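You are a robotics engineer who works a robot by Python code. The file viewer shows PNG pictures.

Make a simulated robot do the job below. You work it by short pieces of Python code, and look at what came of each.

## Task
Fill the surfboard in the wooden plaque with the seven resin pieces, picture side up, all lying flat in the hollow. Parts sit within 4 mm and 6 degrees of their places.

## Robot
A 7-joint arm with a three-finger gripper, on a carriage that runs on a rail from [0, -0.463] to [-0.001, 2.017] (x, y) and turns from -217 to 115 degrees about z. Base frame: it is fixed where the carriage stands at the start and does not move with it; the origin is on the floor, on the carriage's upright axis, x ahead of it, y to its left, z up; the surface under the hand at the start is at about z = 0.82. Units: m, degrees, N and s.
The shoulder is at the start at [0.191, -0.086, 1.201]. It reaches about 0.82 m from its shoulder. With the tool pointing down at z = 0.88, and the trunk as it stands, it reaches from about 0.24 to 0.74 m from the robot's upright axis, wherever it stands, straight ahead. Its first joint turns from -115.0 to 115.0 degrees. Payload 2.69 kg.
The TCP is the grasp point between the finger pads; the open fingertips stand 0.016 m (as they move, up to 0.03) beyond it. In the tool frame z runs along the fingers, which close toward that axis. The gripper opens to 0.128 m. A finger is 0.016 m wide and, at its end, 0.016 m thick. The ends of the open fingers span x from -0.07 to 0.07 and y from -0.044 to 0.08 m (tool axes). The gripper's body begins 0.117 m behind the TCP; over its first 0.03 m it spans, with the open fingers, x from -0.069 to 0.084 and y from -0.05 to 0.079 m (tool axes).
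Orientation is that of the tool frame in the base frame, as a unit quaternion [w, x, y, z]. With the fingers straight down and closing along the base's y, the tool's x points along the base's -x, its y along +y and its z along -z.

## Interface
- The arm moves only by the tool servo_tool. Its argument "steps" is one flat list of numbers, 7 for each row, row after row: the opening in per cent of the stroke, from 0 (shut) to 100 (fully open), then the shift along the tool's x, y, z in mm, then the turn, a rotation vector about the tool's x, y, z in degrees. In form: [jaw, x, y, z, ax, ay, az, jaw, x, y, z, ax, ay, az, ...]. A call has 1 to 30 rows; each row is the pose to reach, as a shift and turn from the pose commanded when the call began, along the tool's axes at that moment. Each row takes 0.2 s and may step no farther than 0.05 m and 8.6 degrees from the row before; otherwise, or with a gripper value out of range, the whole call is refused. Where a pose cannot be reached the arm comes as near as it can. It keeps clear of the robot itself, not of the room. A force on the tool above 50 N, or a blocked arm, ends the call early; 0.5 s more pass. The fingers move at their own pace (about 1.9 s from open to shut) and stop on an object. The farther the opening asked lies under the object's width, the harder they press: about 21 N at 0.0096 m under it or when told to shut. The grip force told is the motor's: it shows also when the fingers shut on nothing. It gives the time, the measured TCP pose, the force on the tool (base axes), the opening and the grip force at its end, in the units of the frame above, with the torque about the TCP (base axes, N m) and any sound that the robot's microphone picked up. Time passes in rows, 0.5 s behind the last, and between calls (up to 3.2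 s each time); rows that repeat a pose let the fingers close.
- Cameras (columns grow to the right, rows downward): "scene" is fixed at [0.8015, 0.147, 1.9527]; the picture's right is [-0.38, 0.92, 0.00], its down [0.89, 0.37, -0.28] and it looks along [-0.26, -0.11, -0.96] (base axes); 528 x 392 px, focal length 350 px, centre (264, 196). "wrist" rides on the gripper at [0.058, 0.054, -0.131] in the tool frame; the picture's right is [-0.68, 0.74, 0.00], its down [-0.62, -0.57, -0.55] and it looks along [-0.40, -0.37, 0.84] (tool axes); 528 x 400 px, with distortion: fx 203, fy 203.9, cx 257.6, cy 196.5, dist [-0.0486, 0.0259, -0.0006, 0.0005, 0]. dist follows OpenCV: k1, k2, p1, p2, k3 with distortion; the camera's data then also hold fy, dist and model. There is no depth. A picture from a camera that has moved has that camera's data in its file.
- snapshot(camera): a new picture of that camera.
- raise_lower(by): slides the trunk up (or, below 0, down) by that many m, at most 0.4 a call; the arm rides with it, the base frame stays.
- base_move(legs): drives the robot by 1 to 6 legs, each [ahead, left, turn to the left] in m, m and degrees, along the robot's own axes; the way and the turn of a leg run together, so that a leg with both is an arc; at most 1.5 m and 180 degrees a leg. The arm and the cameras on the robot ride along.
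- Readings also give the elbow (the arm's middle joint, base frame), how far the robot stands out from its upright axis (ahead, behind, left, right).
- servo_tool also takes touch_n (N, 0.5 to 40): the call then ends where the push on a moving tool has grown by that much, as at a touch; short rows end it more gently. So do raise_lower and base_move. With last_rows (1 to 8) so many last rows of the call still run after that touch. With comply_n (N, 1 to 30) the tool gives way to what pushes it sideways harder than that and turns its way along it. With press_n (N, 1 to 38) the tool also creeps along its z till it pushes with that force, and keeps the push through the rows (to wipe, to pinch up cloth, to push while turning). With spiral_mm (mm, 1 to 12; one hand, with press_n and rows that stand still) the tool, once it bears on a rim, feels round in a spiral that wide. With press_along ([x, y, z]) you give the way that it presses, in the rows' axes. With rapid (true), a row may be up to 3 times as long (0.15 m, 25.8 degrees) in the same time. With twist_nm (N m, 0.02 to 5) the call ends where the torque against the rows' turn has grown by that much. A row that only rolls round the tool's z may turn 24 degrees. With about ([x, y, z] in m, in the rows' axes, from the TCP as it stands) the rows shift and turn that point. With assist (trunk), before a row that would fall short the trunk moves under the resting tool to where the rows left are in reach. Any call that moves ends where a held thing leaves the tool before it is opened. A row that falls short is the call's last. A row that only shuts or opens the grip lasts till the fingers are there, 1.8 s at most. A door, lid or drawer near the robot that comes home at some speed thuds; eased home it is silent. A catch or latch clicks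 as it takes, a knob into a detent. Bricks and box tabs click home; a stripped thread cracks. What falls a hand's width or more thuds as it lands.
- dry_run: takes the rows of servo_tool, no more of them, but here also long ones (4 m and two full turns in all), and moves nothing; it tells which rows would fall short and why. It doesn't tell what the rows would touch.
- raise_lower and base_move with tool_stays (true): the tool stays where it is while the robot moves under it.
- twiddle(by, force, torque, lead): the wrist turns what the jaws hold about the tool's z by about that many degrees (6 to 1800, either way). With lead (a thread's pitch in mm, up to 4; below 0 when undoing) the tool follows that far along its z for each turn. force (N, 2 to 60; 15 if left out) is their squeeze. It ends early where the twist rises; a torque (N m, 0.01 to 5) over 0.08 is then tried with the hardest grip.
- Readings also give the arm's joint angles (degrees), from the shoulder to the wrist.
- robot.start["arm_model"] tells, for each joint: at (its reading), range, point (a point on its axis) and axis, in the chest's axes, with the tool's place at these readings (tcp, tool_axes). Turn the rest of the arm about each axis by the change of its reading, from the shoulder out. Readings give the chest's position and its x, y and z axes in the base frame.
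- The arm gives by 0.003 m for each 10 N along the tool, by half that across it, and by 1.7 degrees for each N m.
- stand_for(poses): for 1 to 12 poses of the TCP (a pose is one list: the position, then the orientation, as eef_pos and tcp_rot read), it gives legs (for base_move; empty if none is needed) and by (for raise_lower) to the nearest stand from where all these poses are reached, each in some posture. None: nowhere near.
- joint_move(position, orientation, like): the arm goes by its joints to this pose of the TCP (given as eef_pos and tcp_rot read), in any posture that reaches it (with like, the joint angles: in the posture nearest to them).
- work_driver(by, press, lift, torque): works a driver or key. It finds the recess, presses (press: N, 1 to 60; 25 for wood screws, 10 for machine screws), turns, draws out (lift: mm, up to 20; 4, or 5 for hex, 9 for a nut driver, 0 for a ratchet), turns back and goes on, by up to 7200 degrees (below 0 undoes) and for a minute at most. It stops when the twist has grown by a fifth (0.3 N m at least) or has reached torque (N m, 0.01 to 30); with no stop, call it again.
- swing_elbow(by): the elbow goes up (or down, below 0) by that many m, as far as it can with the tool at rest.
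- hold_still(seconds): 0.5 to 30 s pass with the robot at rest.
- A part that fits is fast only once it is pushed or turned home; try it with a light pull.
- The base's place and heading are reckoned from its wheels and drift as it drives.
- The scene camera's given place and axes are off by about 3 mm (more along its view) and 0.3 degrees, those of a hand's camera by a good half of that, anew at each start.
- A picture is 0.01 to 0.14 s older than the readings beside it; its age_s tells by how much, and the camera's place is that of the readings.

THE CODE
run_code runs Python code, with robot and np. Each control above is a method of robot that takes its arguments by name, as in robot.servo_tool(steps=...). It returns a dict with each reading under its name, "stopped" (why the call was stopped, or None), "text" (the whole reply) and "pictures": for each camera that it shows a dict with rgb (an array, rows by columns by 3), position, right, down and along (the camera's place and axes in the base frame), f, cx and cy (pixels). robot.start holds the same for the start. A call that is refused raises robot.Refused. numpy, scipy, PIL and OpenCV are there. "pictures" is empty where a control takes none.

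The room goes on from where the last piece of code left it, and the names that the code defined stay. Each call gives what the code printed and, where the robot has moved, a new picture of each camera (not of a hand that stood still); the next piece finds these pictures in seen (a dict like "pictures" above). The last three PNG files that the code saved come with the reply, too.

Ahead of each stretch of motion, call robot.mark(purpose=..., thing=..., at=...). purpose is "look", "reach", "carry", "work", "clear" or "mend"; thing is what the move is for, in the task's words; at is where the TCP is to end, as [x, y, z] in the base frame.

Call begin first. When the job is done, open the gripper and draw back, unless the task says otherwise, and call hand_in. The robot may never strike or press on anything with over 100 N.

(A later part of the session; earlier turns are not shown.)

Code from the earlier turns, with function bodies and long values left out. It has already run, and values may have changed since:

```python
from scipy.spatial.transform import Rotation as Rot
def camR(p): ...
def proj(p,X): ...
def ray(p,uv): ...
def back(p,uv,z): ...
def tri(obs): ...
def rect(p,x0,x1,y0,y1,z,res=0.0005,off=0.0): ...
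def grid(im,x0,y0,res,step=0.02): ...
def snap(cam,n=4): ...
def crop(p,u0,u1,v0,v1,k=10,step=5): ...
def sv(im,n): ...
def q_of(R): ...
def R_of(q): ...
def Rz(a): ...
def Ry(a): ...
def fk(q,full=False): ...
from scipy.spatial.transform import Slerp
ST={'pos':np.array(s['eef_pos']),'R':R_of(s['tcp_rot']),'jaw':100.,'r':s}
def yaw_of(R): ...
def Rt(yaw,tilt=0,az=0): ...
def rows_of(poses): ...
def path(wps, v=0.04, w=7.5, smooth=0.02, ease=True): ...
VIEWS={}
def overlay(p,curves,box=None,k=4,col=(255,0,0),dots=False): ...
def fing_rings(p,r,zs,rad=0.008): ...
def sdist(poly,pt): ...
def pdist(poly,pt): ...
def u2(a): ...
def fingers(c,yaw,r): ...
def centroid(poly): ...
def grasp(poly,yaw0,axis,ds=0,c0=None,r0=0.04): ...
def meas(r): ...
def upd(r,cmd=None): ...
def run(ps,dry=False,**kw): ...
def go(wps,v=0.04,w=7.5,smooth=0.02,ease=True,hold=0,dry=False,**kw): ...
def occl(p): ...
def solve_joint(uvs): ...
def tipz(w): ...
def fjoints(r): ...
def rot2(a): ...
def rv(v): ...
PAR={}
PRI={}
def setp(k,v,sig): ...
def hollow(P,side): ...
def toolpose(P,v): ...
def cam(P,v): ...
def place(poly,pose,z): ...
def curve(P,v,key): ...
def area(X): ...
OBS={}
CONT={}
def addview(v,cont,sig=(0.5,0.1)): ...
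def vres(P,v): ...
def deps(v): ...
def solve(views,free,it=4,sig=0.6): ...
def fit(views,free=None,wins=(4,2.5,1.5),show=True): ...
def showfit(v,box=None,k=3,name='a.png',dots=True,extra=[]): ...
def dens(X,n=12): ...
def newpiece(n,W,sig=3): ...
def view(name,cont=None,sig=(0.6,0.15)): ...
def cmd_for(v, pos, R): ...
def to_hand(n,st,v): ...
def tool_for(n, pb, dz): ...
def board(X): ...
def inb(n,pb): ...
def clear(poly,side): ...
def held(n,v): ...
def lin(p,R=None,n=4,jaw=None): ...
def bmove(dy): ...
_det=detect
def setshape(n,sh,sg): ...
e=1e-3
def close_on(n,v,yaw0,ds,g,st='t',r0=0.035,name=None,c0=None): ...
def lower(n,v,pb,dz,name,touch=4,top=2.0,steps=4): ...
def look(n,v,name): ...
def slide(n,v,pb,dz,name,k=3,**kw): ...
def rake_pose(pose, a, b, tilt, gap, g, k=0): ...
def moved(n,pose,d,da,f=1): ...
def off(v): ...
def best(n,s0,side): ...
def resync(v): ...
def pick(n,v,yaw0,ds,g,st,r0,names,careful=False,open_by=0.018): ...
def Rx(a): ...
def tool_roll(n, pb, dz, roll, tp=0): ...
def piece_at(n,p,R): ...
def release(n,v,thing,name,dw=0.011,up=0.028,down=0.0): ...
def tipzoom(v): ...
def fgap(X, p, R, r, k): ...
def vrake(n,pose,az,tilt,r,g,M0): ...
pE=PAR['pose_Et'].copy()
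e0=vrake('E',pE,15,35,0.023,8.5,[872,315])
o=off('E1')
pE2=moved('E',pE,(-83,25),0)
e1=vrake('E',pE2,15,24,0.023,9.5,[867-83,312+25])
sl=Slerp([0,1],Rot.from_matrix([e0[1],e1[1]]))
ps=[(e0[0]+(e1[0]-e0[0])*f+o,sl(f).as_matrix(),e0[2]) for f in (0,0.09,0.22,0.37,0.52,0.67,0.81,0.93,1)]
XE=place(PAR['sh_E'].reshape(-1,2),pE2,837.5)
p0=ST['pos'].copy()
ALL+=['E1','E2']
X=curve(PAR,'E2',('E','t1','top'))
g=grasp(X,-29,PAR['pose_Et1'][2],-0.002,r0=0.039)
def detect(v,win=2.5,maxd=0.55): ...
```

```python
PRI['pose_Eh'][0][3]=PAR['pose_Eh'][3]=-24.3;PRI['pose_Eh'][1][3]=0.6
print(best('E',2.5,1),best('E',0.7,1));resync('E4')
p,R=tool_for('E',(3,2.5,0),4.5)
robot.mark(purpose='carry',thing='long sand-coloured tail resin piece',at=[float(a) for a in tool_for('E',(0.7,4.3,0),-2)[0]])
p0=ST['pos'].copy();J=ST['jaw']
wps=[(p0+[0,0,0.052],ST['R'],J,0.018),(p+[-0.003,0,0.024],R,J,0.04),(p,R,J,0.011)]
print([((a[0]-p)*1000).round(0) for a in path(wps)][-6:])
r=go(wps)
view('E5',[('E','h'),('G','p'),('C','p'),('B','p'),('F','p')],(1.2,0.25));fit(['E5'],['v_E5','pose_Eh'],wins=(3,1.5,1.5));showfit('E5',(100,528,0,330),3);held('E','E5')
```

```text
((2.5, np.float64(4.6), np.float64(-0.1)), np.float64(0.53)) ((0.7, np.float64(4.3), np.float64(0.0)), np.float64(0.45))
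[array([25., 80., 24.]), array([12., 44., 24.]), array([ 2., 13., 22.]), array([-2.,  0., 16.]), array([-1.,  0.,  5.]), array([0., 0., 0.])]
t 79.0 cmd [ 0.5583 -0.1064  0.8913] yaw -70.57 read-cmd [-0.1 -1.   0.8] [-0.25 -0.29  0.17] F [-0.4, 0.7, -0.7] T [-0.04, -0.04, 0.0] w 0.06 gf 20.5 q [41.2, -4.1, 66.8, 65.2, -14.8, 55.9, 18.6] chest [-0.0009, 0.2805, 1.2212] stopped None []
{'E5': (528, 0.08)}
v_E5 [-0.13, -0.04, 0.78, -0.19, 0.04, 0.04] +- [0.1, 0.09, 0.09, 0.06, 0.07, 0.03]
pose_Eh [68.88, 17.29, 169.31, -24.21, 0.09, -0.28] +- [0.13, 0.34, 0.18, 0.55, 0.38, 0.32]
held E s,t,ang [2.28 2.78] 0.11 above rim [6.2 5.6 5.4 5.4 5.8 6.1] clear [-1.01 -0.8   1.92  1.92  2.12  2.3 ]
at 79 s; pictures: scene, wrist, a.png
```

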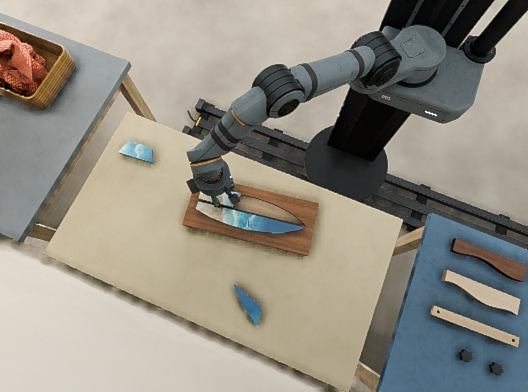

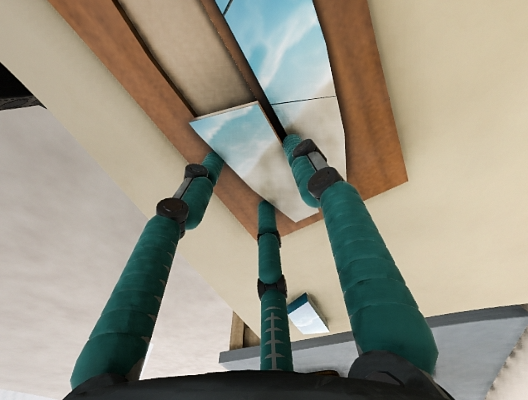

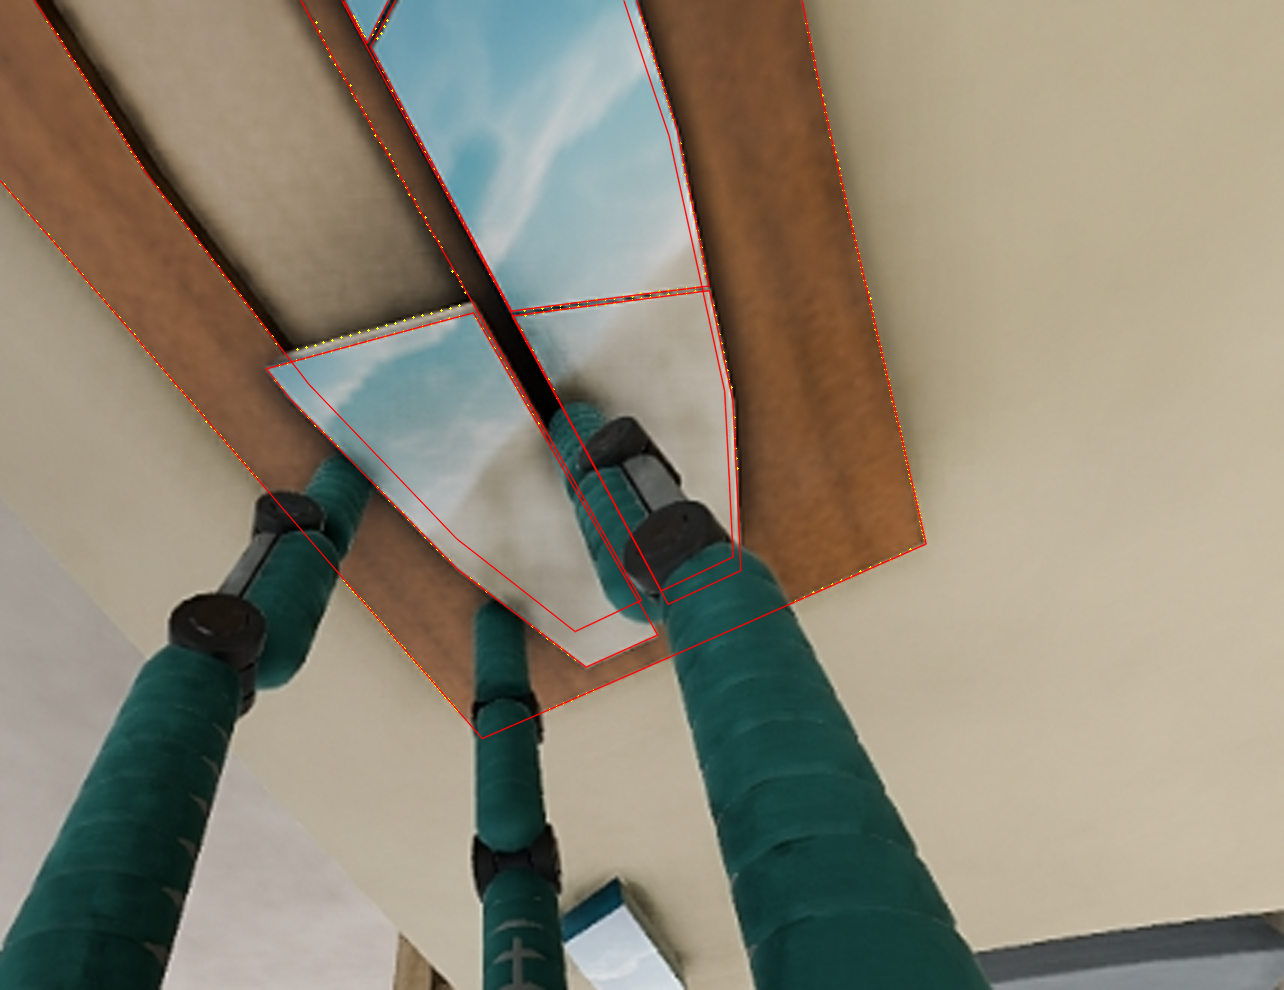

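```python
resync('E5');J=ST['jaw']
seq=[((2.5,2.7,0),3.2,-2),((2.5,3.0,0),1.2,-4),((2.3,4.7,-0.1),1.0,-4),((2.1,4.65,-0.1),-0.6,-4),((1.3,4.4,-0.05),-1.6,-4),((0.5,4.25,0),-2.2,-4)]
ps=[(*tool_roll('E',*a),J) for a in seq];print(piece_at('E',*ps[2][:2]).round(1),piece_at('E',*ps[-1][:2]).round(1))
r=run(ps,touch_n=8);look('E','E5','E6');showfit('E6',(130,430,40,270),5,dots=False)
```

```text
[[  2.3   4.7   1. ]
 [113.7   4.5   1. ]
 [130.2  54.7  -2.5]
 [121.4  54.6  -2.5]
 [ 56.6  45.8  -1.9]
 [  2.4  30.   -0.8]] [[  0.5   4.2  -2.2]
 [111.9   4.2  -2.2]
 [128.4  54.5  -5.7]
 [119.5  54.4  -5.7]
 [ 54.7  45.4  -5.1]
 [  0.6  29.6  -4. ]]
t 80.5 cmd [ 0.5544 -0.1095  0.8824] yaw -70.54 read-cmd [0.3 0.2 0.2] [ 0.31 -0.27  0.25] F [-1.3, 0.5, 0.3] T [0.05, 0.0, -0.01] w 0.06 gf 20.9 q [43.1, -4.3, 65.7, 71.0, -7.3, 47.7, 15.4] chest [-0.0011, 0.2808, 1.2212] stopped None []
{'E6': (518, 0.08)}
v_E6 [-0.15, 1.21, 0.33, 0.08, -0.02, 0.04] +- [0.11, 0.09, 0.09, 0.06, 0.08, 0.03]
pose_Eh [68.83, 17.26, 169.31, -24.2, 0.07, -0.31] +- [0.13, 0.34, 0.18, 0.55, 0.38, 0.32]
held E s,t,ang [2.08 3.78] 0.15 above rim [-1.8 -1.5 -5.1 -5.2 -4.7 -3.7] clear [-0.01  0.28  0.95  0.96  1.16  1.39]
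at 80 s; pictures: scene, wrist, a.png
```

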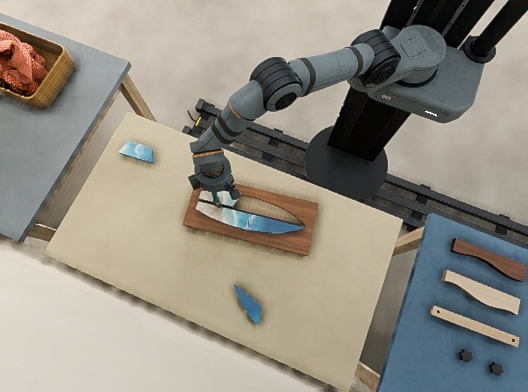

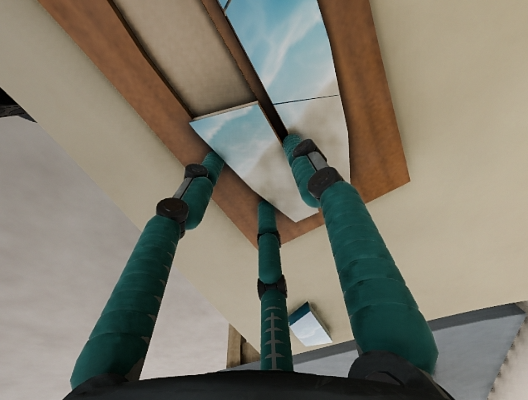

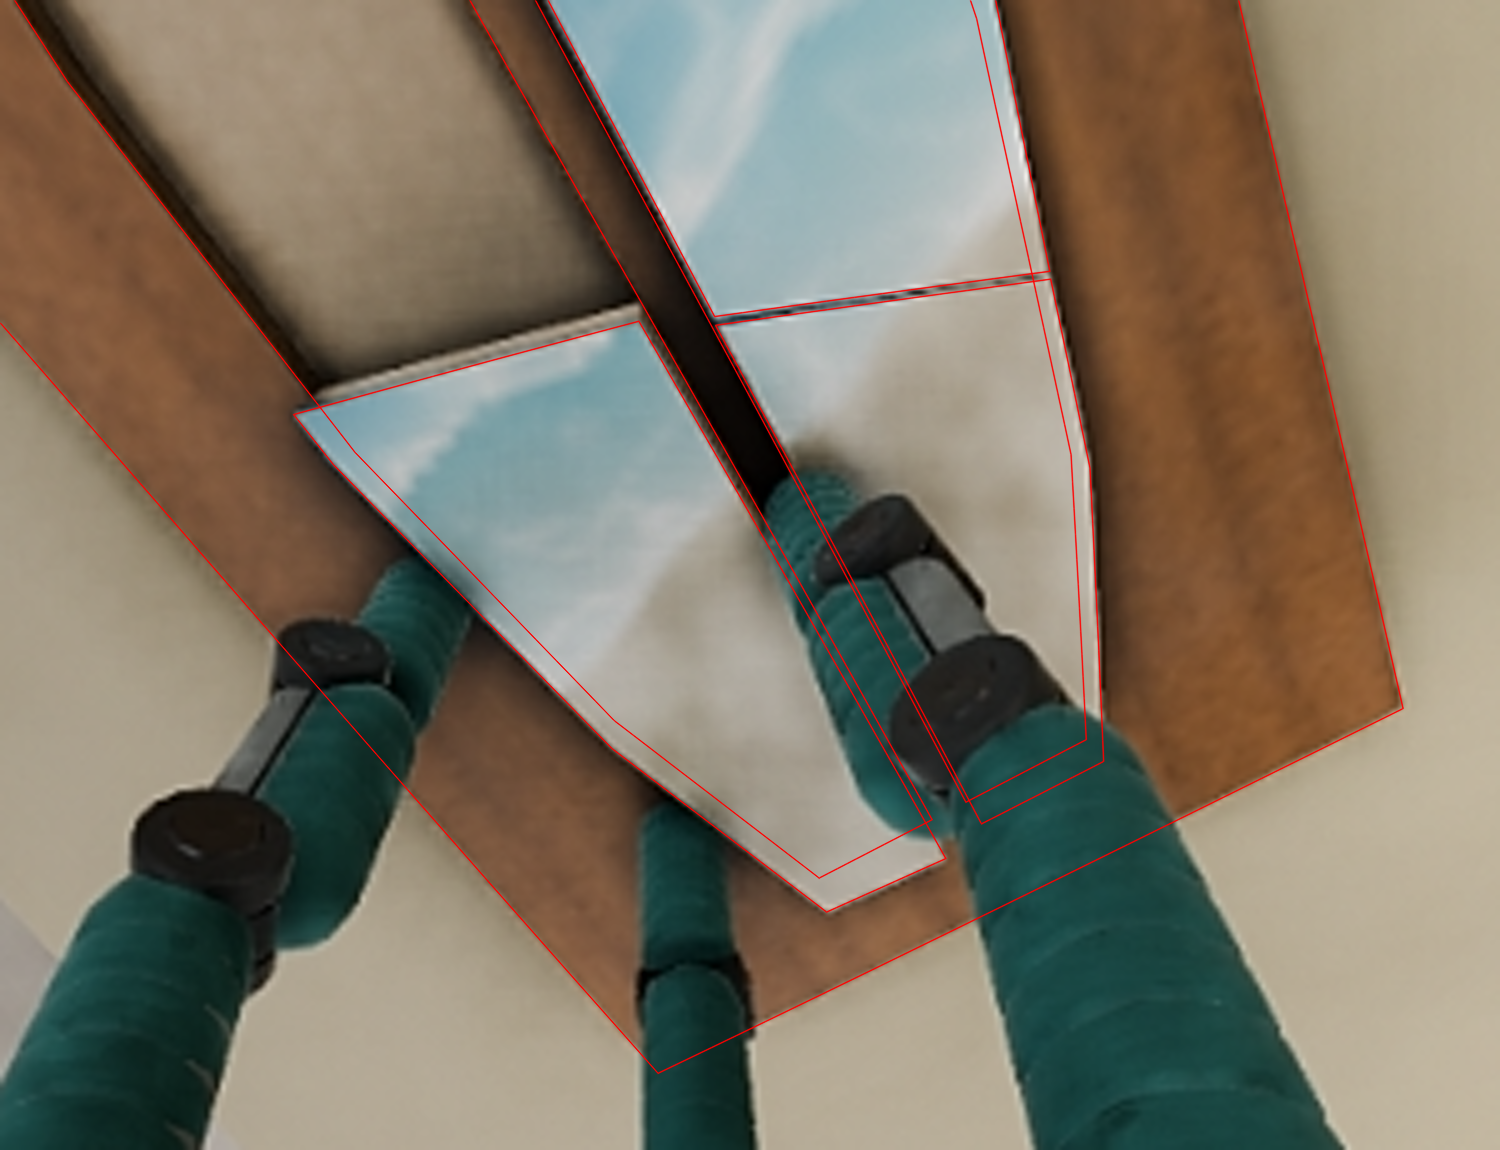

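```python
resync('E6');p,R=tool_roll('E',(0.5,4.2,0),-2.3,-4)
r=run(lin(p,ST['R'],2));look('E','E6','E7')
```

```text
t 81.0 cmd [ 0.5544 -0.1095  0.8822] yaw -70.38 read-cmd [ 0.4 -0.   1.2] [-0.02 -0.22  0.03] F [-1.2, 2.1, 2.6] T [0.06, -0.05, 0.0] w 0.06 gf 20.8 q [43.2, -4.3, 65.9, 70.6, -7.2, 47.8, 15.2] chest [-0.0016, 0.2808, 1.2218] stopped None []
{'E7': (513, 0.08)}
v_E7 [-0.11, 0.01, -0.18, -0.05, 0.01, -0.05] +- [0.11, 0.09, 0.09, 0.06, 0.08, 0.03]
pose_Eh [68.82, 17.25, 169.29, -24.2, 0.06, -0.32] +- [0.13, 0.34, 0.18, 0.55, 0.38, 0.32]
held E s,t,ang [0.6 3.8] 0.1 above rim [-1.8 -1.7 -5.4 -5.4 -4.8 -3.7] clear [0.02 0.21 1.02 0.98 0.92 0.63]
at 81 s; pictures: scene, wrist
```

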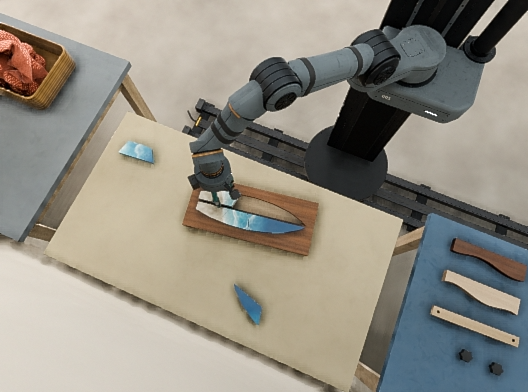

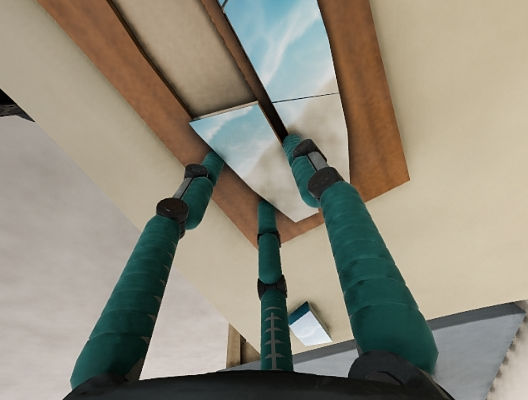

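```python
release('E','E7','long sand-coloured tail resin piece','E8',dw=0.009,up=0.04)
_curve=curve
def curve(P,v,key):
    X=_curve(P,v,key)
    if key[0]!='P' and key[1][0]=='p' and len(P['pose_'+key[0]+key[1]])>4:
        ps=P['pose_'+key[0]+key[1]];sh=P['sh_'+key[0]].reshape(-1,2);d=sh-centroid(sh);X[:,2]+=(d[:,0]*np.radians(ps[4])+d[:,1]*np.radians(ps[5]))/1000
    return X
showfit('E8',(130,430,20,250),5,dots=False);sv(crop(VIEWS['E8'],150,400,40,220,6,50),'b.png')
```

```text
t 82.7 cmd [ 0.5544 -0.1095  0.9222] yaw -70.38 read-cmd [-0.5 -0.3 -1.2] [-0.15  0.21  0.06] F [-0.9, -0.1, -0.5] T [-0.02, 0.02, 0.0] w 0.0686 gf 0.0 q [42.9, -4.1, 60.5, 72.0, -9.6, 52.8, 14.8] chest [-0.0005, 0.2803, 1.2206] stopped None []
{'E8': (514, 0.09)}
v_E8 [-0.14, -0.35, -0.12, -0.09, 0.1, -0.1] +- [0.19, 0.13, 0.12, 0.08, 0.1, 0.03]
pose_Ep [0.84, 4.61, -0.18, 0.0] +- [0.35, 0.3, 0.19, 0.05]
at 83 s; pictures: scene, wrist, a.png, b.png
```

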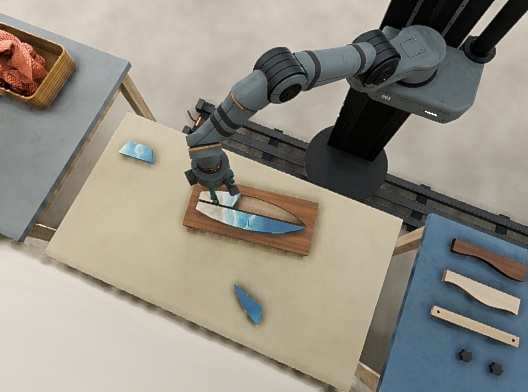

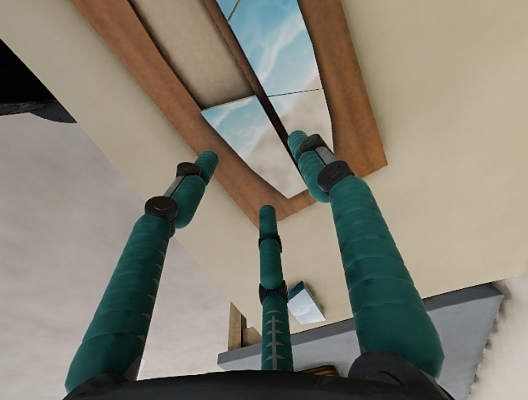

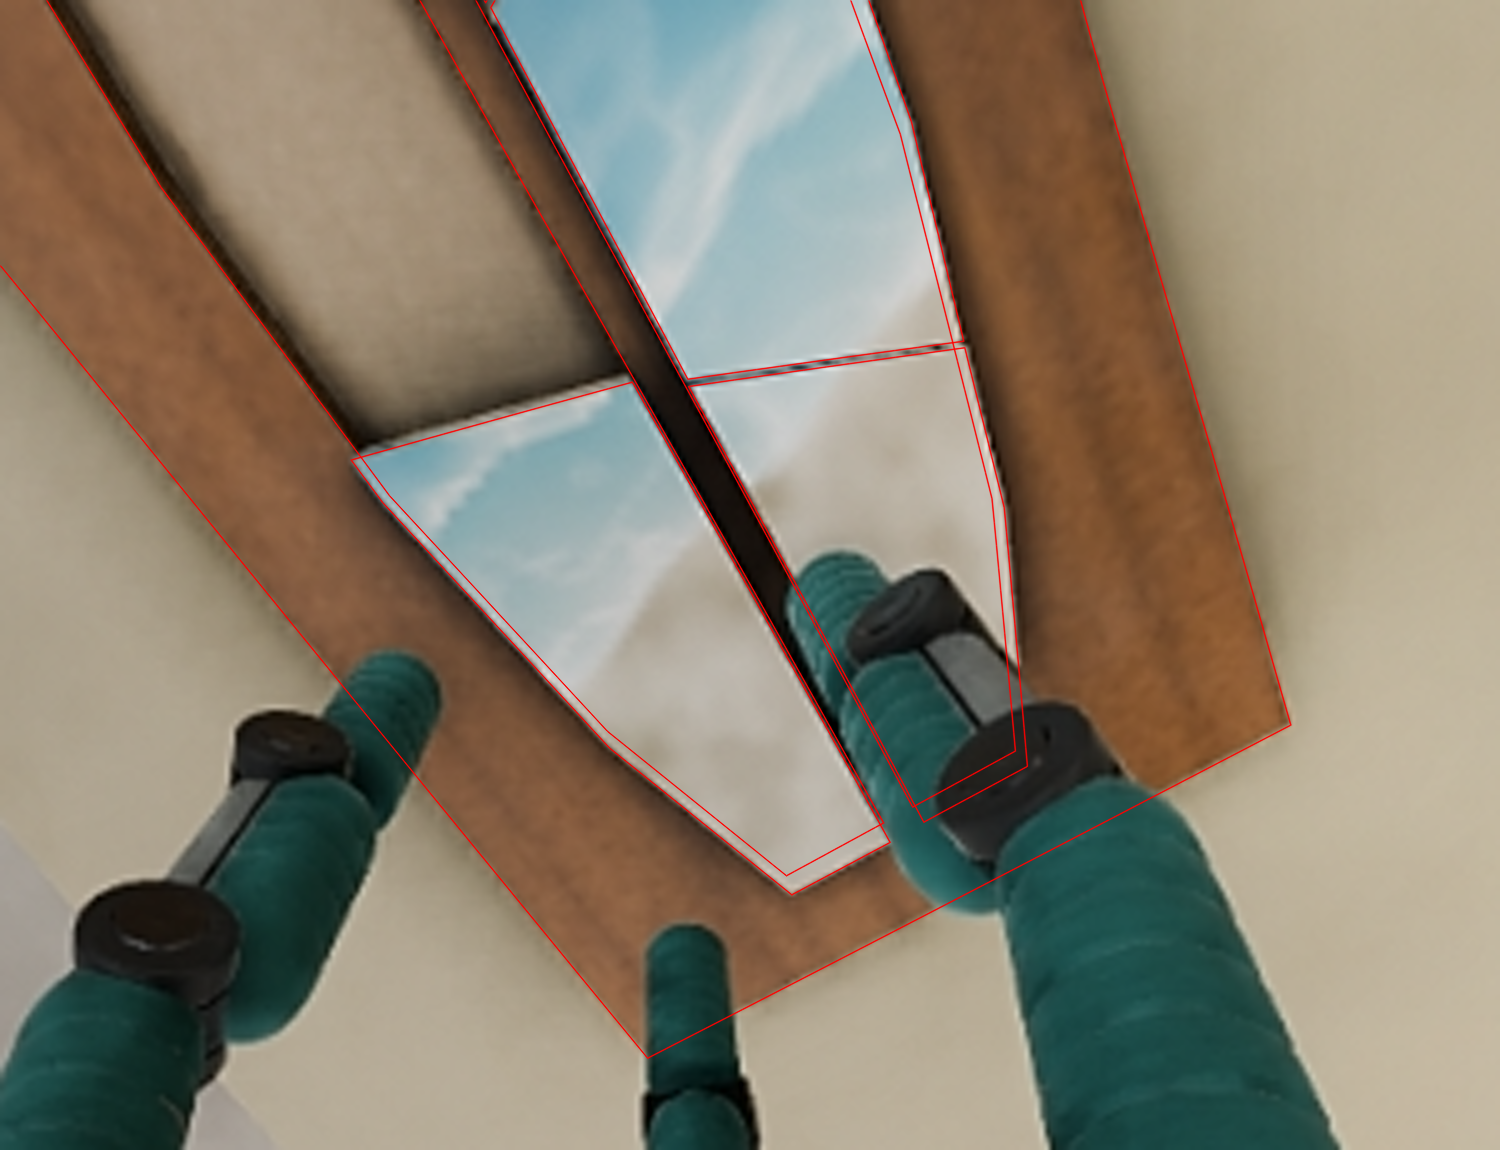

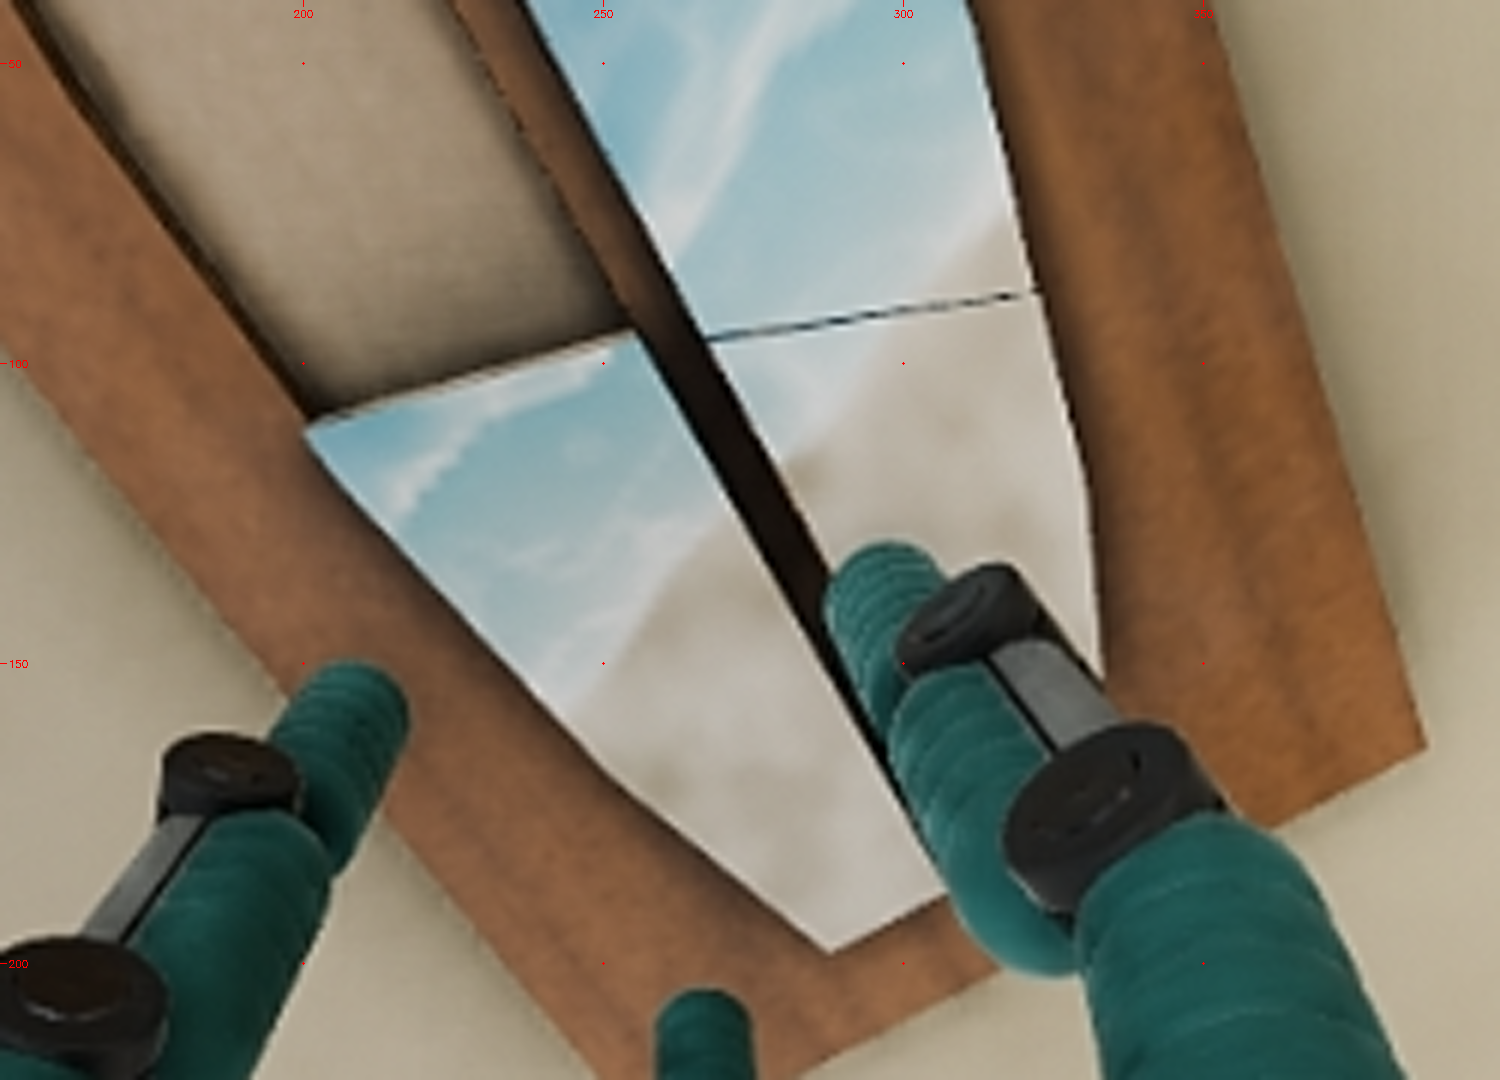

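```python
setshape('D',[[0,0],[113.9,0],[98.6,11.4],[52.2,32.1],[-3.1,45.1],[-26.4,47.4]],[[e,e],[2,e],[1.5,.5],[1.5,.5],[2,.5],[2.5,.6]])
fit(['F0','F1','F2','G1','G2','E1','E2','E3','S0'],['pose_Dt','sh_D'],wins=(1.5,1.5))
pD=PAR['pose_Dt'].copy();print(centroid(PAR['sh_D'].reshape(-1,2)))
a,b=(58,29.5),(15,40.8)
def rake2(n,pose,a,b,tilt,gap,g,daz,k):
    p,R,j=rake_pose(pose,a,b,tilt,gap,g);r=j*0.00128/2+0.008;m=np.array([0,-r/2,tipz(j*0.00128)]);M=p+R@m
    az=np.degrees(np.arctan2(R[1,2],R[0,2]));R2=Rt(az-90,tilt,az+daz);p=M-R2@m
    X=place(PAR['sh_'+n].reshape(-1,2),pose,PAR['z'][0]+PAR['z'][2])
    print('gaps',[round(fgap(X,p,R2,r,q),1) for q in(210,330)],'tip z',[round((p+R2@np.r_[r*u2(q),m[2]])[2],4) for q in(210,330)],'wrist r',round(np.linalg.norm((p-0.28*R2[:,2])[:2]-[0.06,0.2805]),4))
    return p,Rt(az-90+120*k,tilt,az+daz),j
d0=rake2('D',pD,a,b,36,7,8,5,1);pD2=moved('D',pD,(-112,45),0);d1=rake2('D',pD2,a,b,22,0,9.5,0,1)
resync('E8');top=d0[0]+[0,0,0.06];print(d0[0],yaw_of(d0[1]))
go([(top,d0[1],d0[2])],dry=True)
print(robot.stand_for(poses=[[*map(float,d0[0]),*map(float,q_of(d0[1]))]])['text'])
```

```text
{'F0': (540, 0.11), 'F1': (347, 0.08), 'F2': (419, 0.11), 'G1': (253, 0.08), 'G2': (256, 0.09), 'E1': (108, 0.1), 'E2': (245, 0.09), 'E3': (240, 0.09), 'S0': (319, 0.15)}
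pose_Dt [828.23, 152.41, -106.82] +- [0.51, 0.59, 0.4]
sh_D [-0.0, -0.0, 113.93, 0.0, 98.34, 11.33, 52.29, 32.15, -2.81, 45.18, -26.1, 47.42] +- [0.0, 0.0, 1.92, 0.0, 1.31, 0.47, 1.27, 0.44, 1.86, 0.46, 1.26, 0.57]
[34.07041698 18.70187828]
gaps [np.float64(6.5), np.float64(7.1)] tip z [np.float64(0.8284), np.float64(0.8307)] wrist r 0.6668
gaps [np.float64(0.0), np.float64(0.0)] tip z [np.float64(0.828), np.float64(0.828)] wrist r 0.6066
[0.86490187 0.09690867 0.86127373] -1.5464470451613435
12 rows; dry: every row is in reach
legs: [[0.0002, -0.0776, 0.0], [0.0, 0.0, 30.0]]
by: -0.1
at 83 s; pictures: scene, wrist
```

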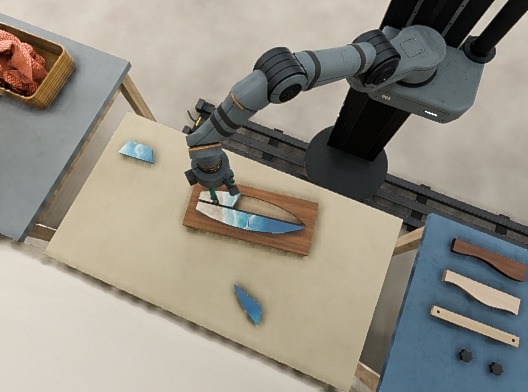

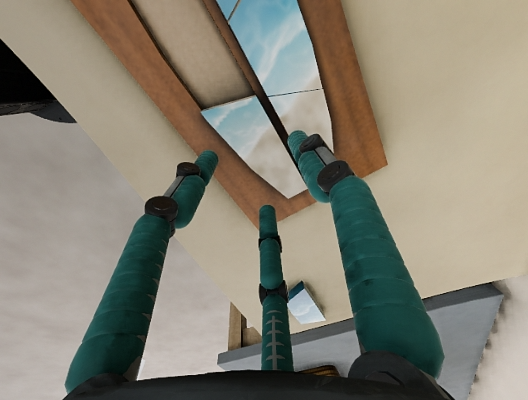

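```python
robot.mark(purpose='reach',thing='large blue nose resin piece',at=[float(x) for x in d0[0]])
r=go([(d0[0]+[0,0,0.064],d0[1],d0[2])],w=8.2)
z0=ST['r']['chest position'][2];r=robot.raise_lower(by=-0.05);upd(r,(ST['pos']+[0,0,r['chest position'][2]-z0],ST['R'],ST['jaw']))
PL=[('G','p'),('C','p'),('B','p'),('F','p'),('E','p')]
view('D1',[('D','t')]+PL,(1.2,0.2));fit(['D1'],['v_D1']);showfit('D1',None,3)
```

```text
t 86.2 cmd [0.8649 0.0969 0.9253] yaw -1.55 read-cmd [ 1.9 -3.  -0.2] [ 0.14 -0.    0.03] F [-0.7, -0.3, 0.8] T [0.02, 0.0, 0.0] w 0.0367 gf 0.1 q [16.1, -8.0, 82.4, 34.0, -30.4, 35.7, -0.4] chest [-0.0006, 0.2801, 1.2207] stopped None []
t 87.4 cmd [0.8649 0.0969 0.8746] yaw -1.55 read-cmd [ 1.2 -1.6  0.1] [ 0.17 -0.05 -0.  ] F [0.3, -0.2, -0.8] T [0.03, 0.0, 0.04] w 0.0367 gf 0.0 q [17.0, -9.3, 82.6, 33.7, -30.7, 36.0, 0.0] chest [-0.0009, 0.2804, 1.17] stopped None []
{'D1': (204, 0.14)}
v_D1 [0.53, -2.18, 1.77, 0.07, -0.1, -0.03] +- [0.17, 0.11, 0.19, 0.14, 0.14, 0.12]
at 87 s; pictures: scene, wrist, a.png
```

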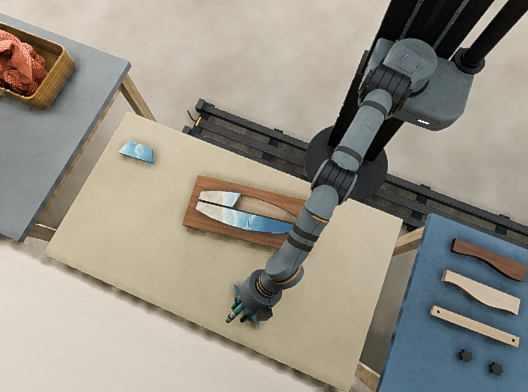

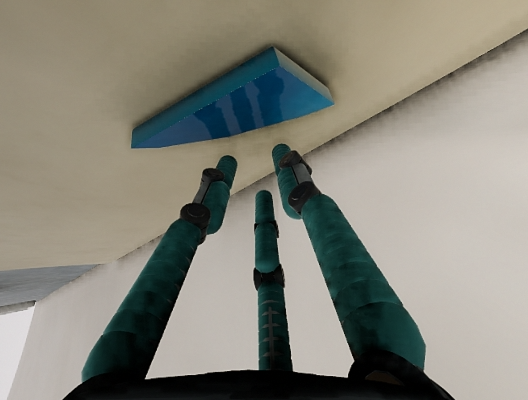

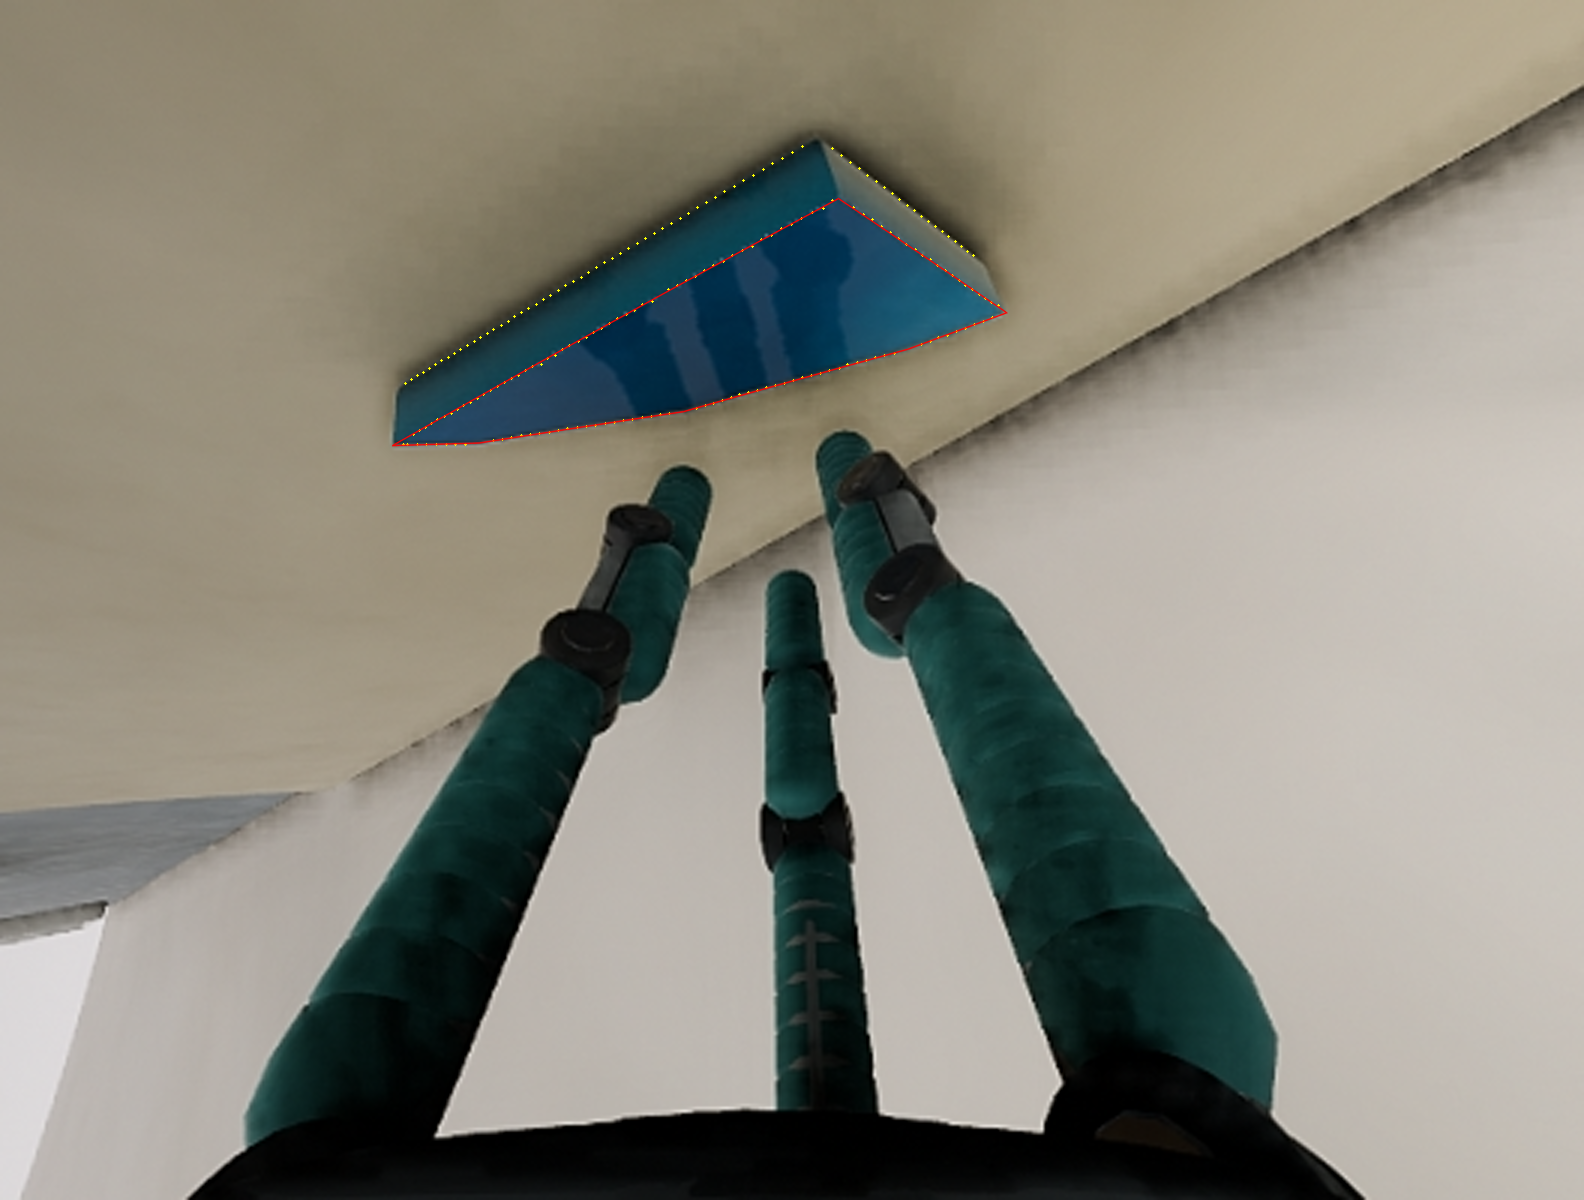

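```python
resync('D1');ST['pos'][2]-=0.0006
dc=rake2('D',pD,a,b,36,0,8,5,1);sl=Slerp([0,1],Rot.from_matrix([dc[1],d1[1]]))
ps=[(d0[0]+[0,0,0.008],d0[1],d0[2]),((d0[0]*2+dc[0])/3+[0,0,0.001],d0[1],d0[2])]+[(dc[0]+(d1[0]-dc[0])*f,sl(f).as_matrix(),d0[2]) for f in (0,0.07,0.17,0.29,0.42,0.55,0.68,0.81,0.93,1)]
XD=place(PAR['sh_D'].reshape(-1,2),pD2,837.5);g=grasp(XD,13,pD2[2],0.006,r0=0.034);print(g,[((f*1000-pD2[:2])@rot2(pD2[2])).round(1) for f in fingers(*g[:3])])
robot.mark(purpose='work',thing='large blue nose resin piece',at=[float(x) for x in ps[-1][0]])
r=run(ps)
assert not r['stopped']
robot.mark(purpose='reach',thing='large blue nose resin piece',at=[float(g[0][0]),float(g[0][1]),0.863])
p0=ST['pos'].copy()
r=go([(p0+[0.003,-0.001,0.03],ST['R'],ST['jaw'],0.02),([g[0][0],g[0][1],0.89],Rt(g[1]),54,0.03)],w=8.3)
setp('pose_Dt1',pD2,[4,4,4]);view('D2',[('D','t1')]+PL,(1.2,0.25));fit(['D2'],['v_D2','pose_Dt1'],wins=(6,4,2.5,1.5));showfit('D2',None,3);print(pD2)
```

```text
gaps [np.float64(0.8), np.float64(1.4)] tip z [np.float64(0.8284), np.float64(0.8307)] wrist r 0.6603
(array([0.71333171, 0.15642672]), np.float64(13.177438113327645), np.float64(0.034174481804502256), np.float64(1.827167644668571e-17)) [array([10.5, -8. ]), array([69.7, -8. ]), array([40.1, 43.3])]
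t 90.2 cmd [0.7507 0.1453 0.8606] yaw -1.55 read-cmd [ 1.5  0.3 -1. ] [-0.31  0.07  0.14] F [0.0, -0.5, -0.3] T [-0.01, 0.0, -0.02] w 0.0337 gf 0.1 q [24.2, -22.1, 64.2, 72.4, -33.1, 30.4, 12.9] chest [-0.0008, 0.2804, 1.1699] stopped None []
t 91.9 cmd [0.7133 0.1564 0.89  ] yaw 13.18 read-cmd [ 0.2 -0.  -0.4] [ 0.04 -0.12 -0.06] F [-0.9, -0.1, -0.6] T [0.03, 0.02, 0.0] w 0.0687 gf 0.0 q [18.5, -9.9, 70.9, 42.9, -22.0, 78.1, -43.7] chest [-0.0012, 0.2802, 1.17] stopped None []
{'D2': (399, 0.15)}
v_D2 [0.6, 0.76, -1.78, -0.16, 0.27, 0.16] +- [0.1, 0.15, 0.35, 0.05, 0.11, 0.04]
pose_Dt1 [717.94, 201.24, -105.7] +- [0.34, 0.57, 0.26]
[ 716.23008226  197.4122724  -106.82256221]
at 92 s; pictures: scene, wrist, a.png
```

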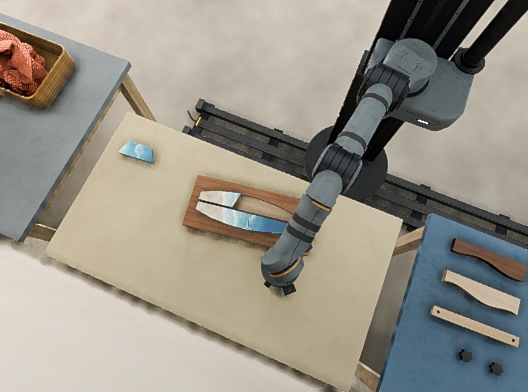

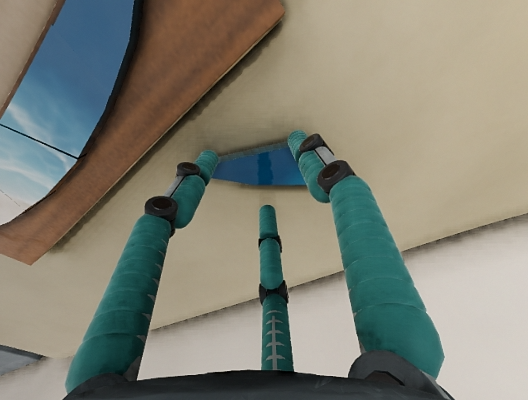

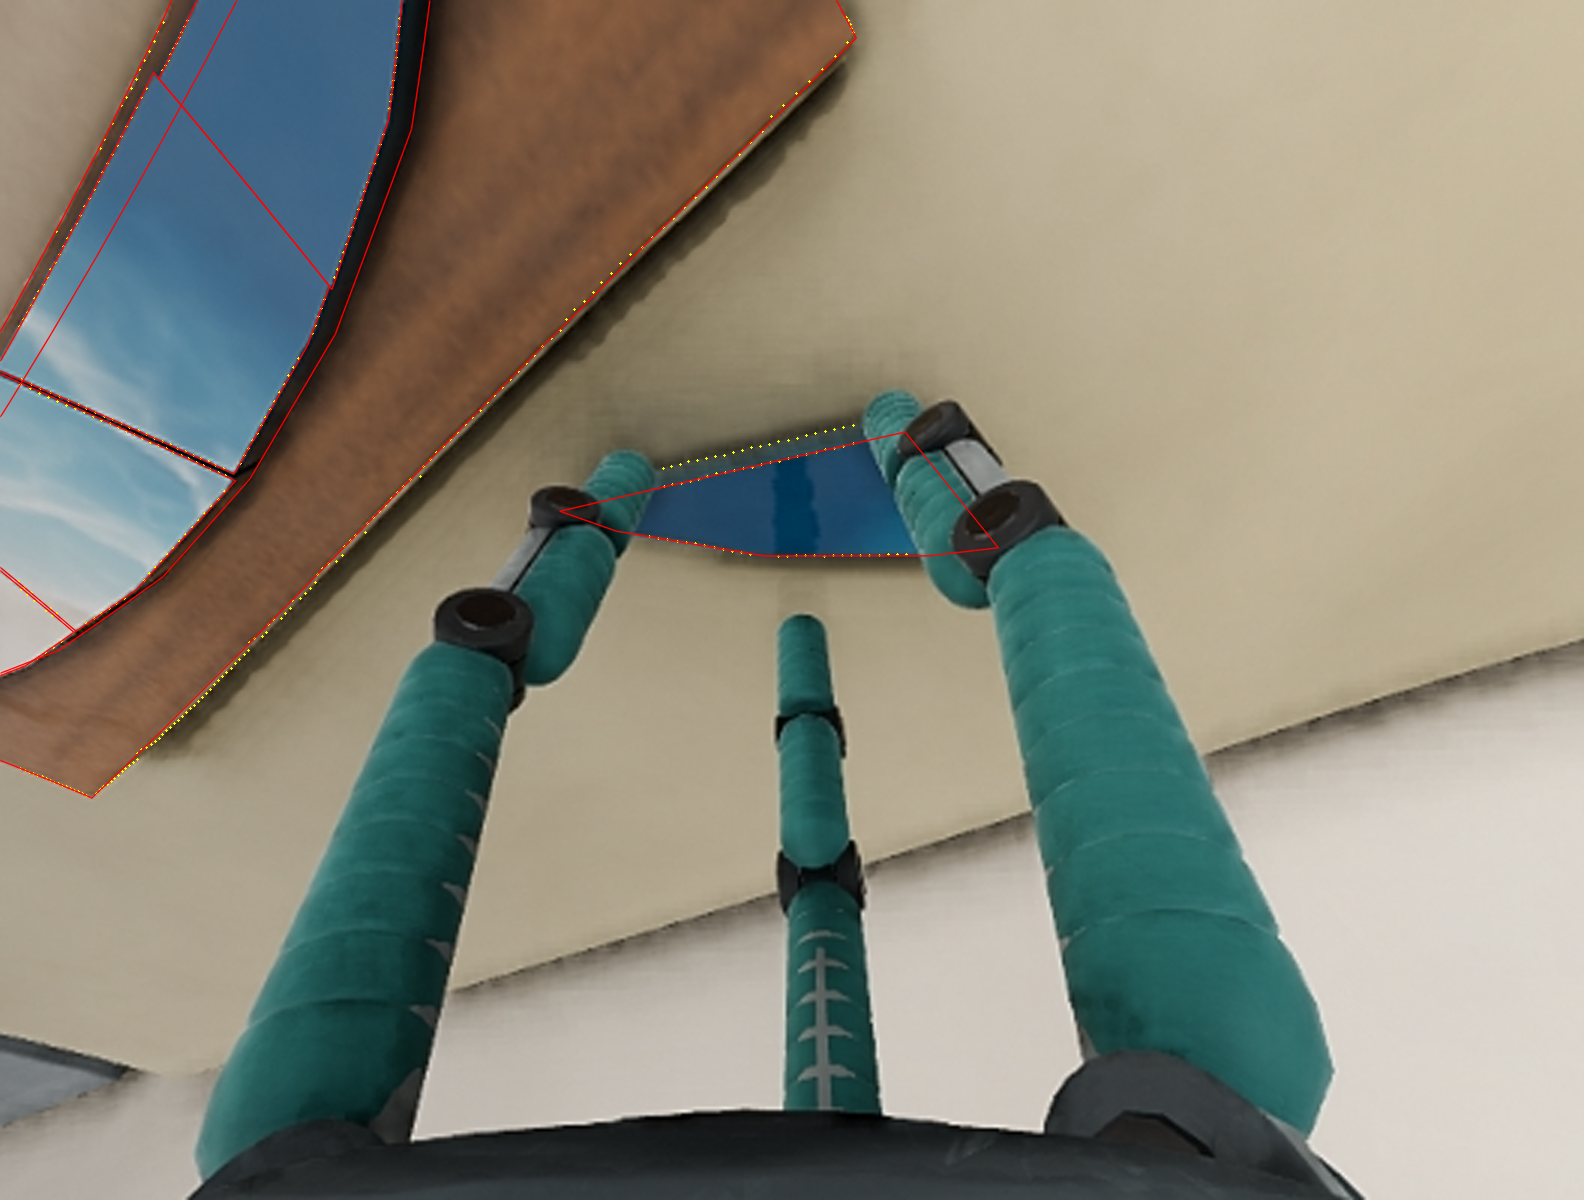

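```python
def detect(v,win=2.5,maxd=0.55):
    _det(v,win,maxd);out=[];q=cam(PAR,v)
    for key,I,T,UV,N,WT in OBS[v]:
        if 'floor' in key or key==('P','bot'): continue
        if key[-1]=='top' and 'w' in q:
            f=lambda X:proj(q,X[I]+T[:,None]*(X[(I+1)%len(X)]-X[I]))
            wall=((f(curve(PAR,v,key[:-1]+('bot',)))-f(curve(PAR,v,key)))*N).sum(1);WT=np.where((wall>0.25)&(wall<(3.5 if key[0]=='P' else 2.5)),0.05,WT)
        if key[0]!='P' and key[1][0]=='p':
            nv=len(PAR['sh_'+key[0]])//2;seam={'B':[1],'E':[1],'F':[nv-1],'D':[nv-1]}.get(key[0],[1,nv-1]);WT=np.where(np.isin(I,seam),WT*0.3,WT)
        out.append((key,I,T,UV,N,WT))
    OBS[v]=out
setp('pose_Fp0',[263.3,-4.7,0.2,0],[1.5,1,1,.05])
for v in ('F7','C0','C1','C2','C5'): CONT[v]=[(n,'p0' if n=='F' else st) for n,st in CONT[v]]
ALL=list(dict.fromkeys(ALL+['G6','E0','E3','E8','D1','D2']))
fit(ALL,wins=(2,1.5),show=('he','z','v_D','v_E','pose_Dt','sh_D','rect','pose_Fp','pose_Cp','pose_Gp','pose_Ep','pose_Bp','pose_P'));showfit('D2',(0,400,0,280),4)
```

```text
{'0': (536, 0.13), 'B1': (408, 0.15), 'B2': (397, 0.11), 'B3': (378, 0.11), 'B4': (681, 0.1), 'B8': (647, 0.09), 'F0': (541, 0.1), 'F1': (347, 0.09), 'S0': (318, 0.17), 'F2': (418, 0.1), 'F4': (397, 0.11), 'F7': (345, 0.09), 'C0': (280, 0.07), 'C1': (172, 0.11), 'C2': (465, 0.08), 'C5': (605, 0.08), 'G1': (253, 0.09), 'G2': (254, 0.09), 'E1': (109, 0.09), 'E2': (244, 0.06), 'G6': (416, 0.13), 'E0': (495, 0.1), 'E3': (239, 0.08), 'E8': (516, 0.08), 'D1': (206, 0.1), 'D2': (389, 0.11)}
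he [-0.29, -0.15, 0.38, 0.2, 0.08, -0.09] +- [0.28, 0.29, 0.42, 0.04, 0.04, 0.06]
pose_Bp [1.34, -4.23, 0.13, 0.03] +- [0.47, 0.14, 0.14, 0.05]
pose_Cp [168.0, -4.32, 0.23, 0.0] +- [0.42, 0.16, 0.13, 0.05]
pose_Dt [828.07, 152.9, -106.68] +- [0.5, 0.54, 0.22]
pose_Dt1 [718.62, 199.64, -105.98] +- [0.67, 0.96, 0.31]
pose_Ep [0.43, 4.53, -0.11, 0.0] +- [0.47, 0.36, 0.23, 0.05]
pose_Fp [263.49, -4.82, 0.42, 0.0] +- [0.5, 0.13, 0.17, 0.05]
pose_Fp0 [263.23, -4.78, 0.22, -0.0] +- [0.45, 0.12, 0.11, 0.05]
pose_Gp [106.77, -4.16, -0.47, -0.01] +- [0.39, 0.19, 0.29, 0.05]
pose_P [600.76, -168.02, 98.8] +- [0.26, 0.27, 0.05]
rect [-29.71, 384.91, 87.74, 3.78] +- [0.1, 0.33, 0.08, 0.02]
sh_D [0.0, 0.0, 113.6, 0.0, 98.35, 11.29, 51.91, 32.12, -3.26, 45.14, -25.71, 47.39] +- [0.0, 0.0, 0.97, 0.0, 0.97, 0.41, 0.98, 0.33, 1.5, 0.36, 0.42, 0.41]
v_D1 [0.38, -1.59, 1.35, 0.03, -0.07, 0.01] +- [0.54, 0.56, 0.47, 0.17, 0.16, 0.18]
v_D2 [0.47, 0.4, -0.4, 0.04, 0.09, 0.11] +- [0.41, 0.39, 0.62, 0.11, 0.15, 0.1]
v_E0 [0.13, 0.09, 0.59, 0.02, -0.02, -0.11] +- [0.45, 0.52, 0.39, 0.08, 0.12, 0.06]
v_E1 [0.47, -0.8, -0.29, -0.03, -0.07, -0.04] +- [0.53, 0.45, 0.49, 0.18, 0.23, 0.14]
v_E2 [0.47, 0.08, 0.72, 0.12, -0.24, 0.21] +- [0.53, 0.47, 0.45, 0.09, 0.08, 0.1]
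v_E3 [-0.0, 0.13, 0.96, 0.09, 0.14, -0.06] +- [0.56, 0.48, 0.41, 0.09, 0.07, 0.11]
v_E8 [-0.01, -0.69, -0.33, -0.07, 0.02, -0.08] +- [0.39, 0.43, 0.24, 0.09, 0.12, 0.05]
z [820.14, 25.07, 17.18, 7.14] +- [0.47, 0.18, 0.1, 0.12]
at 92 s; pictures: a.png
```

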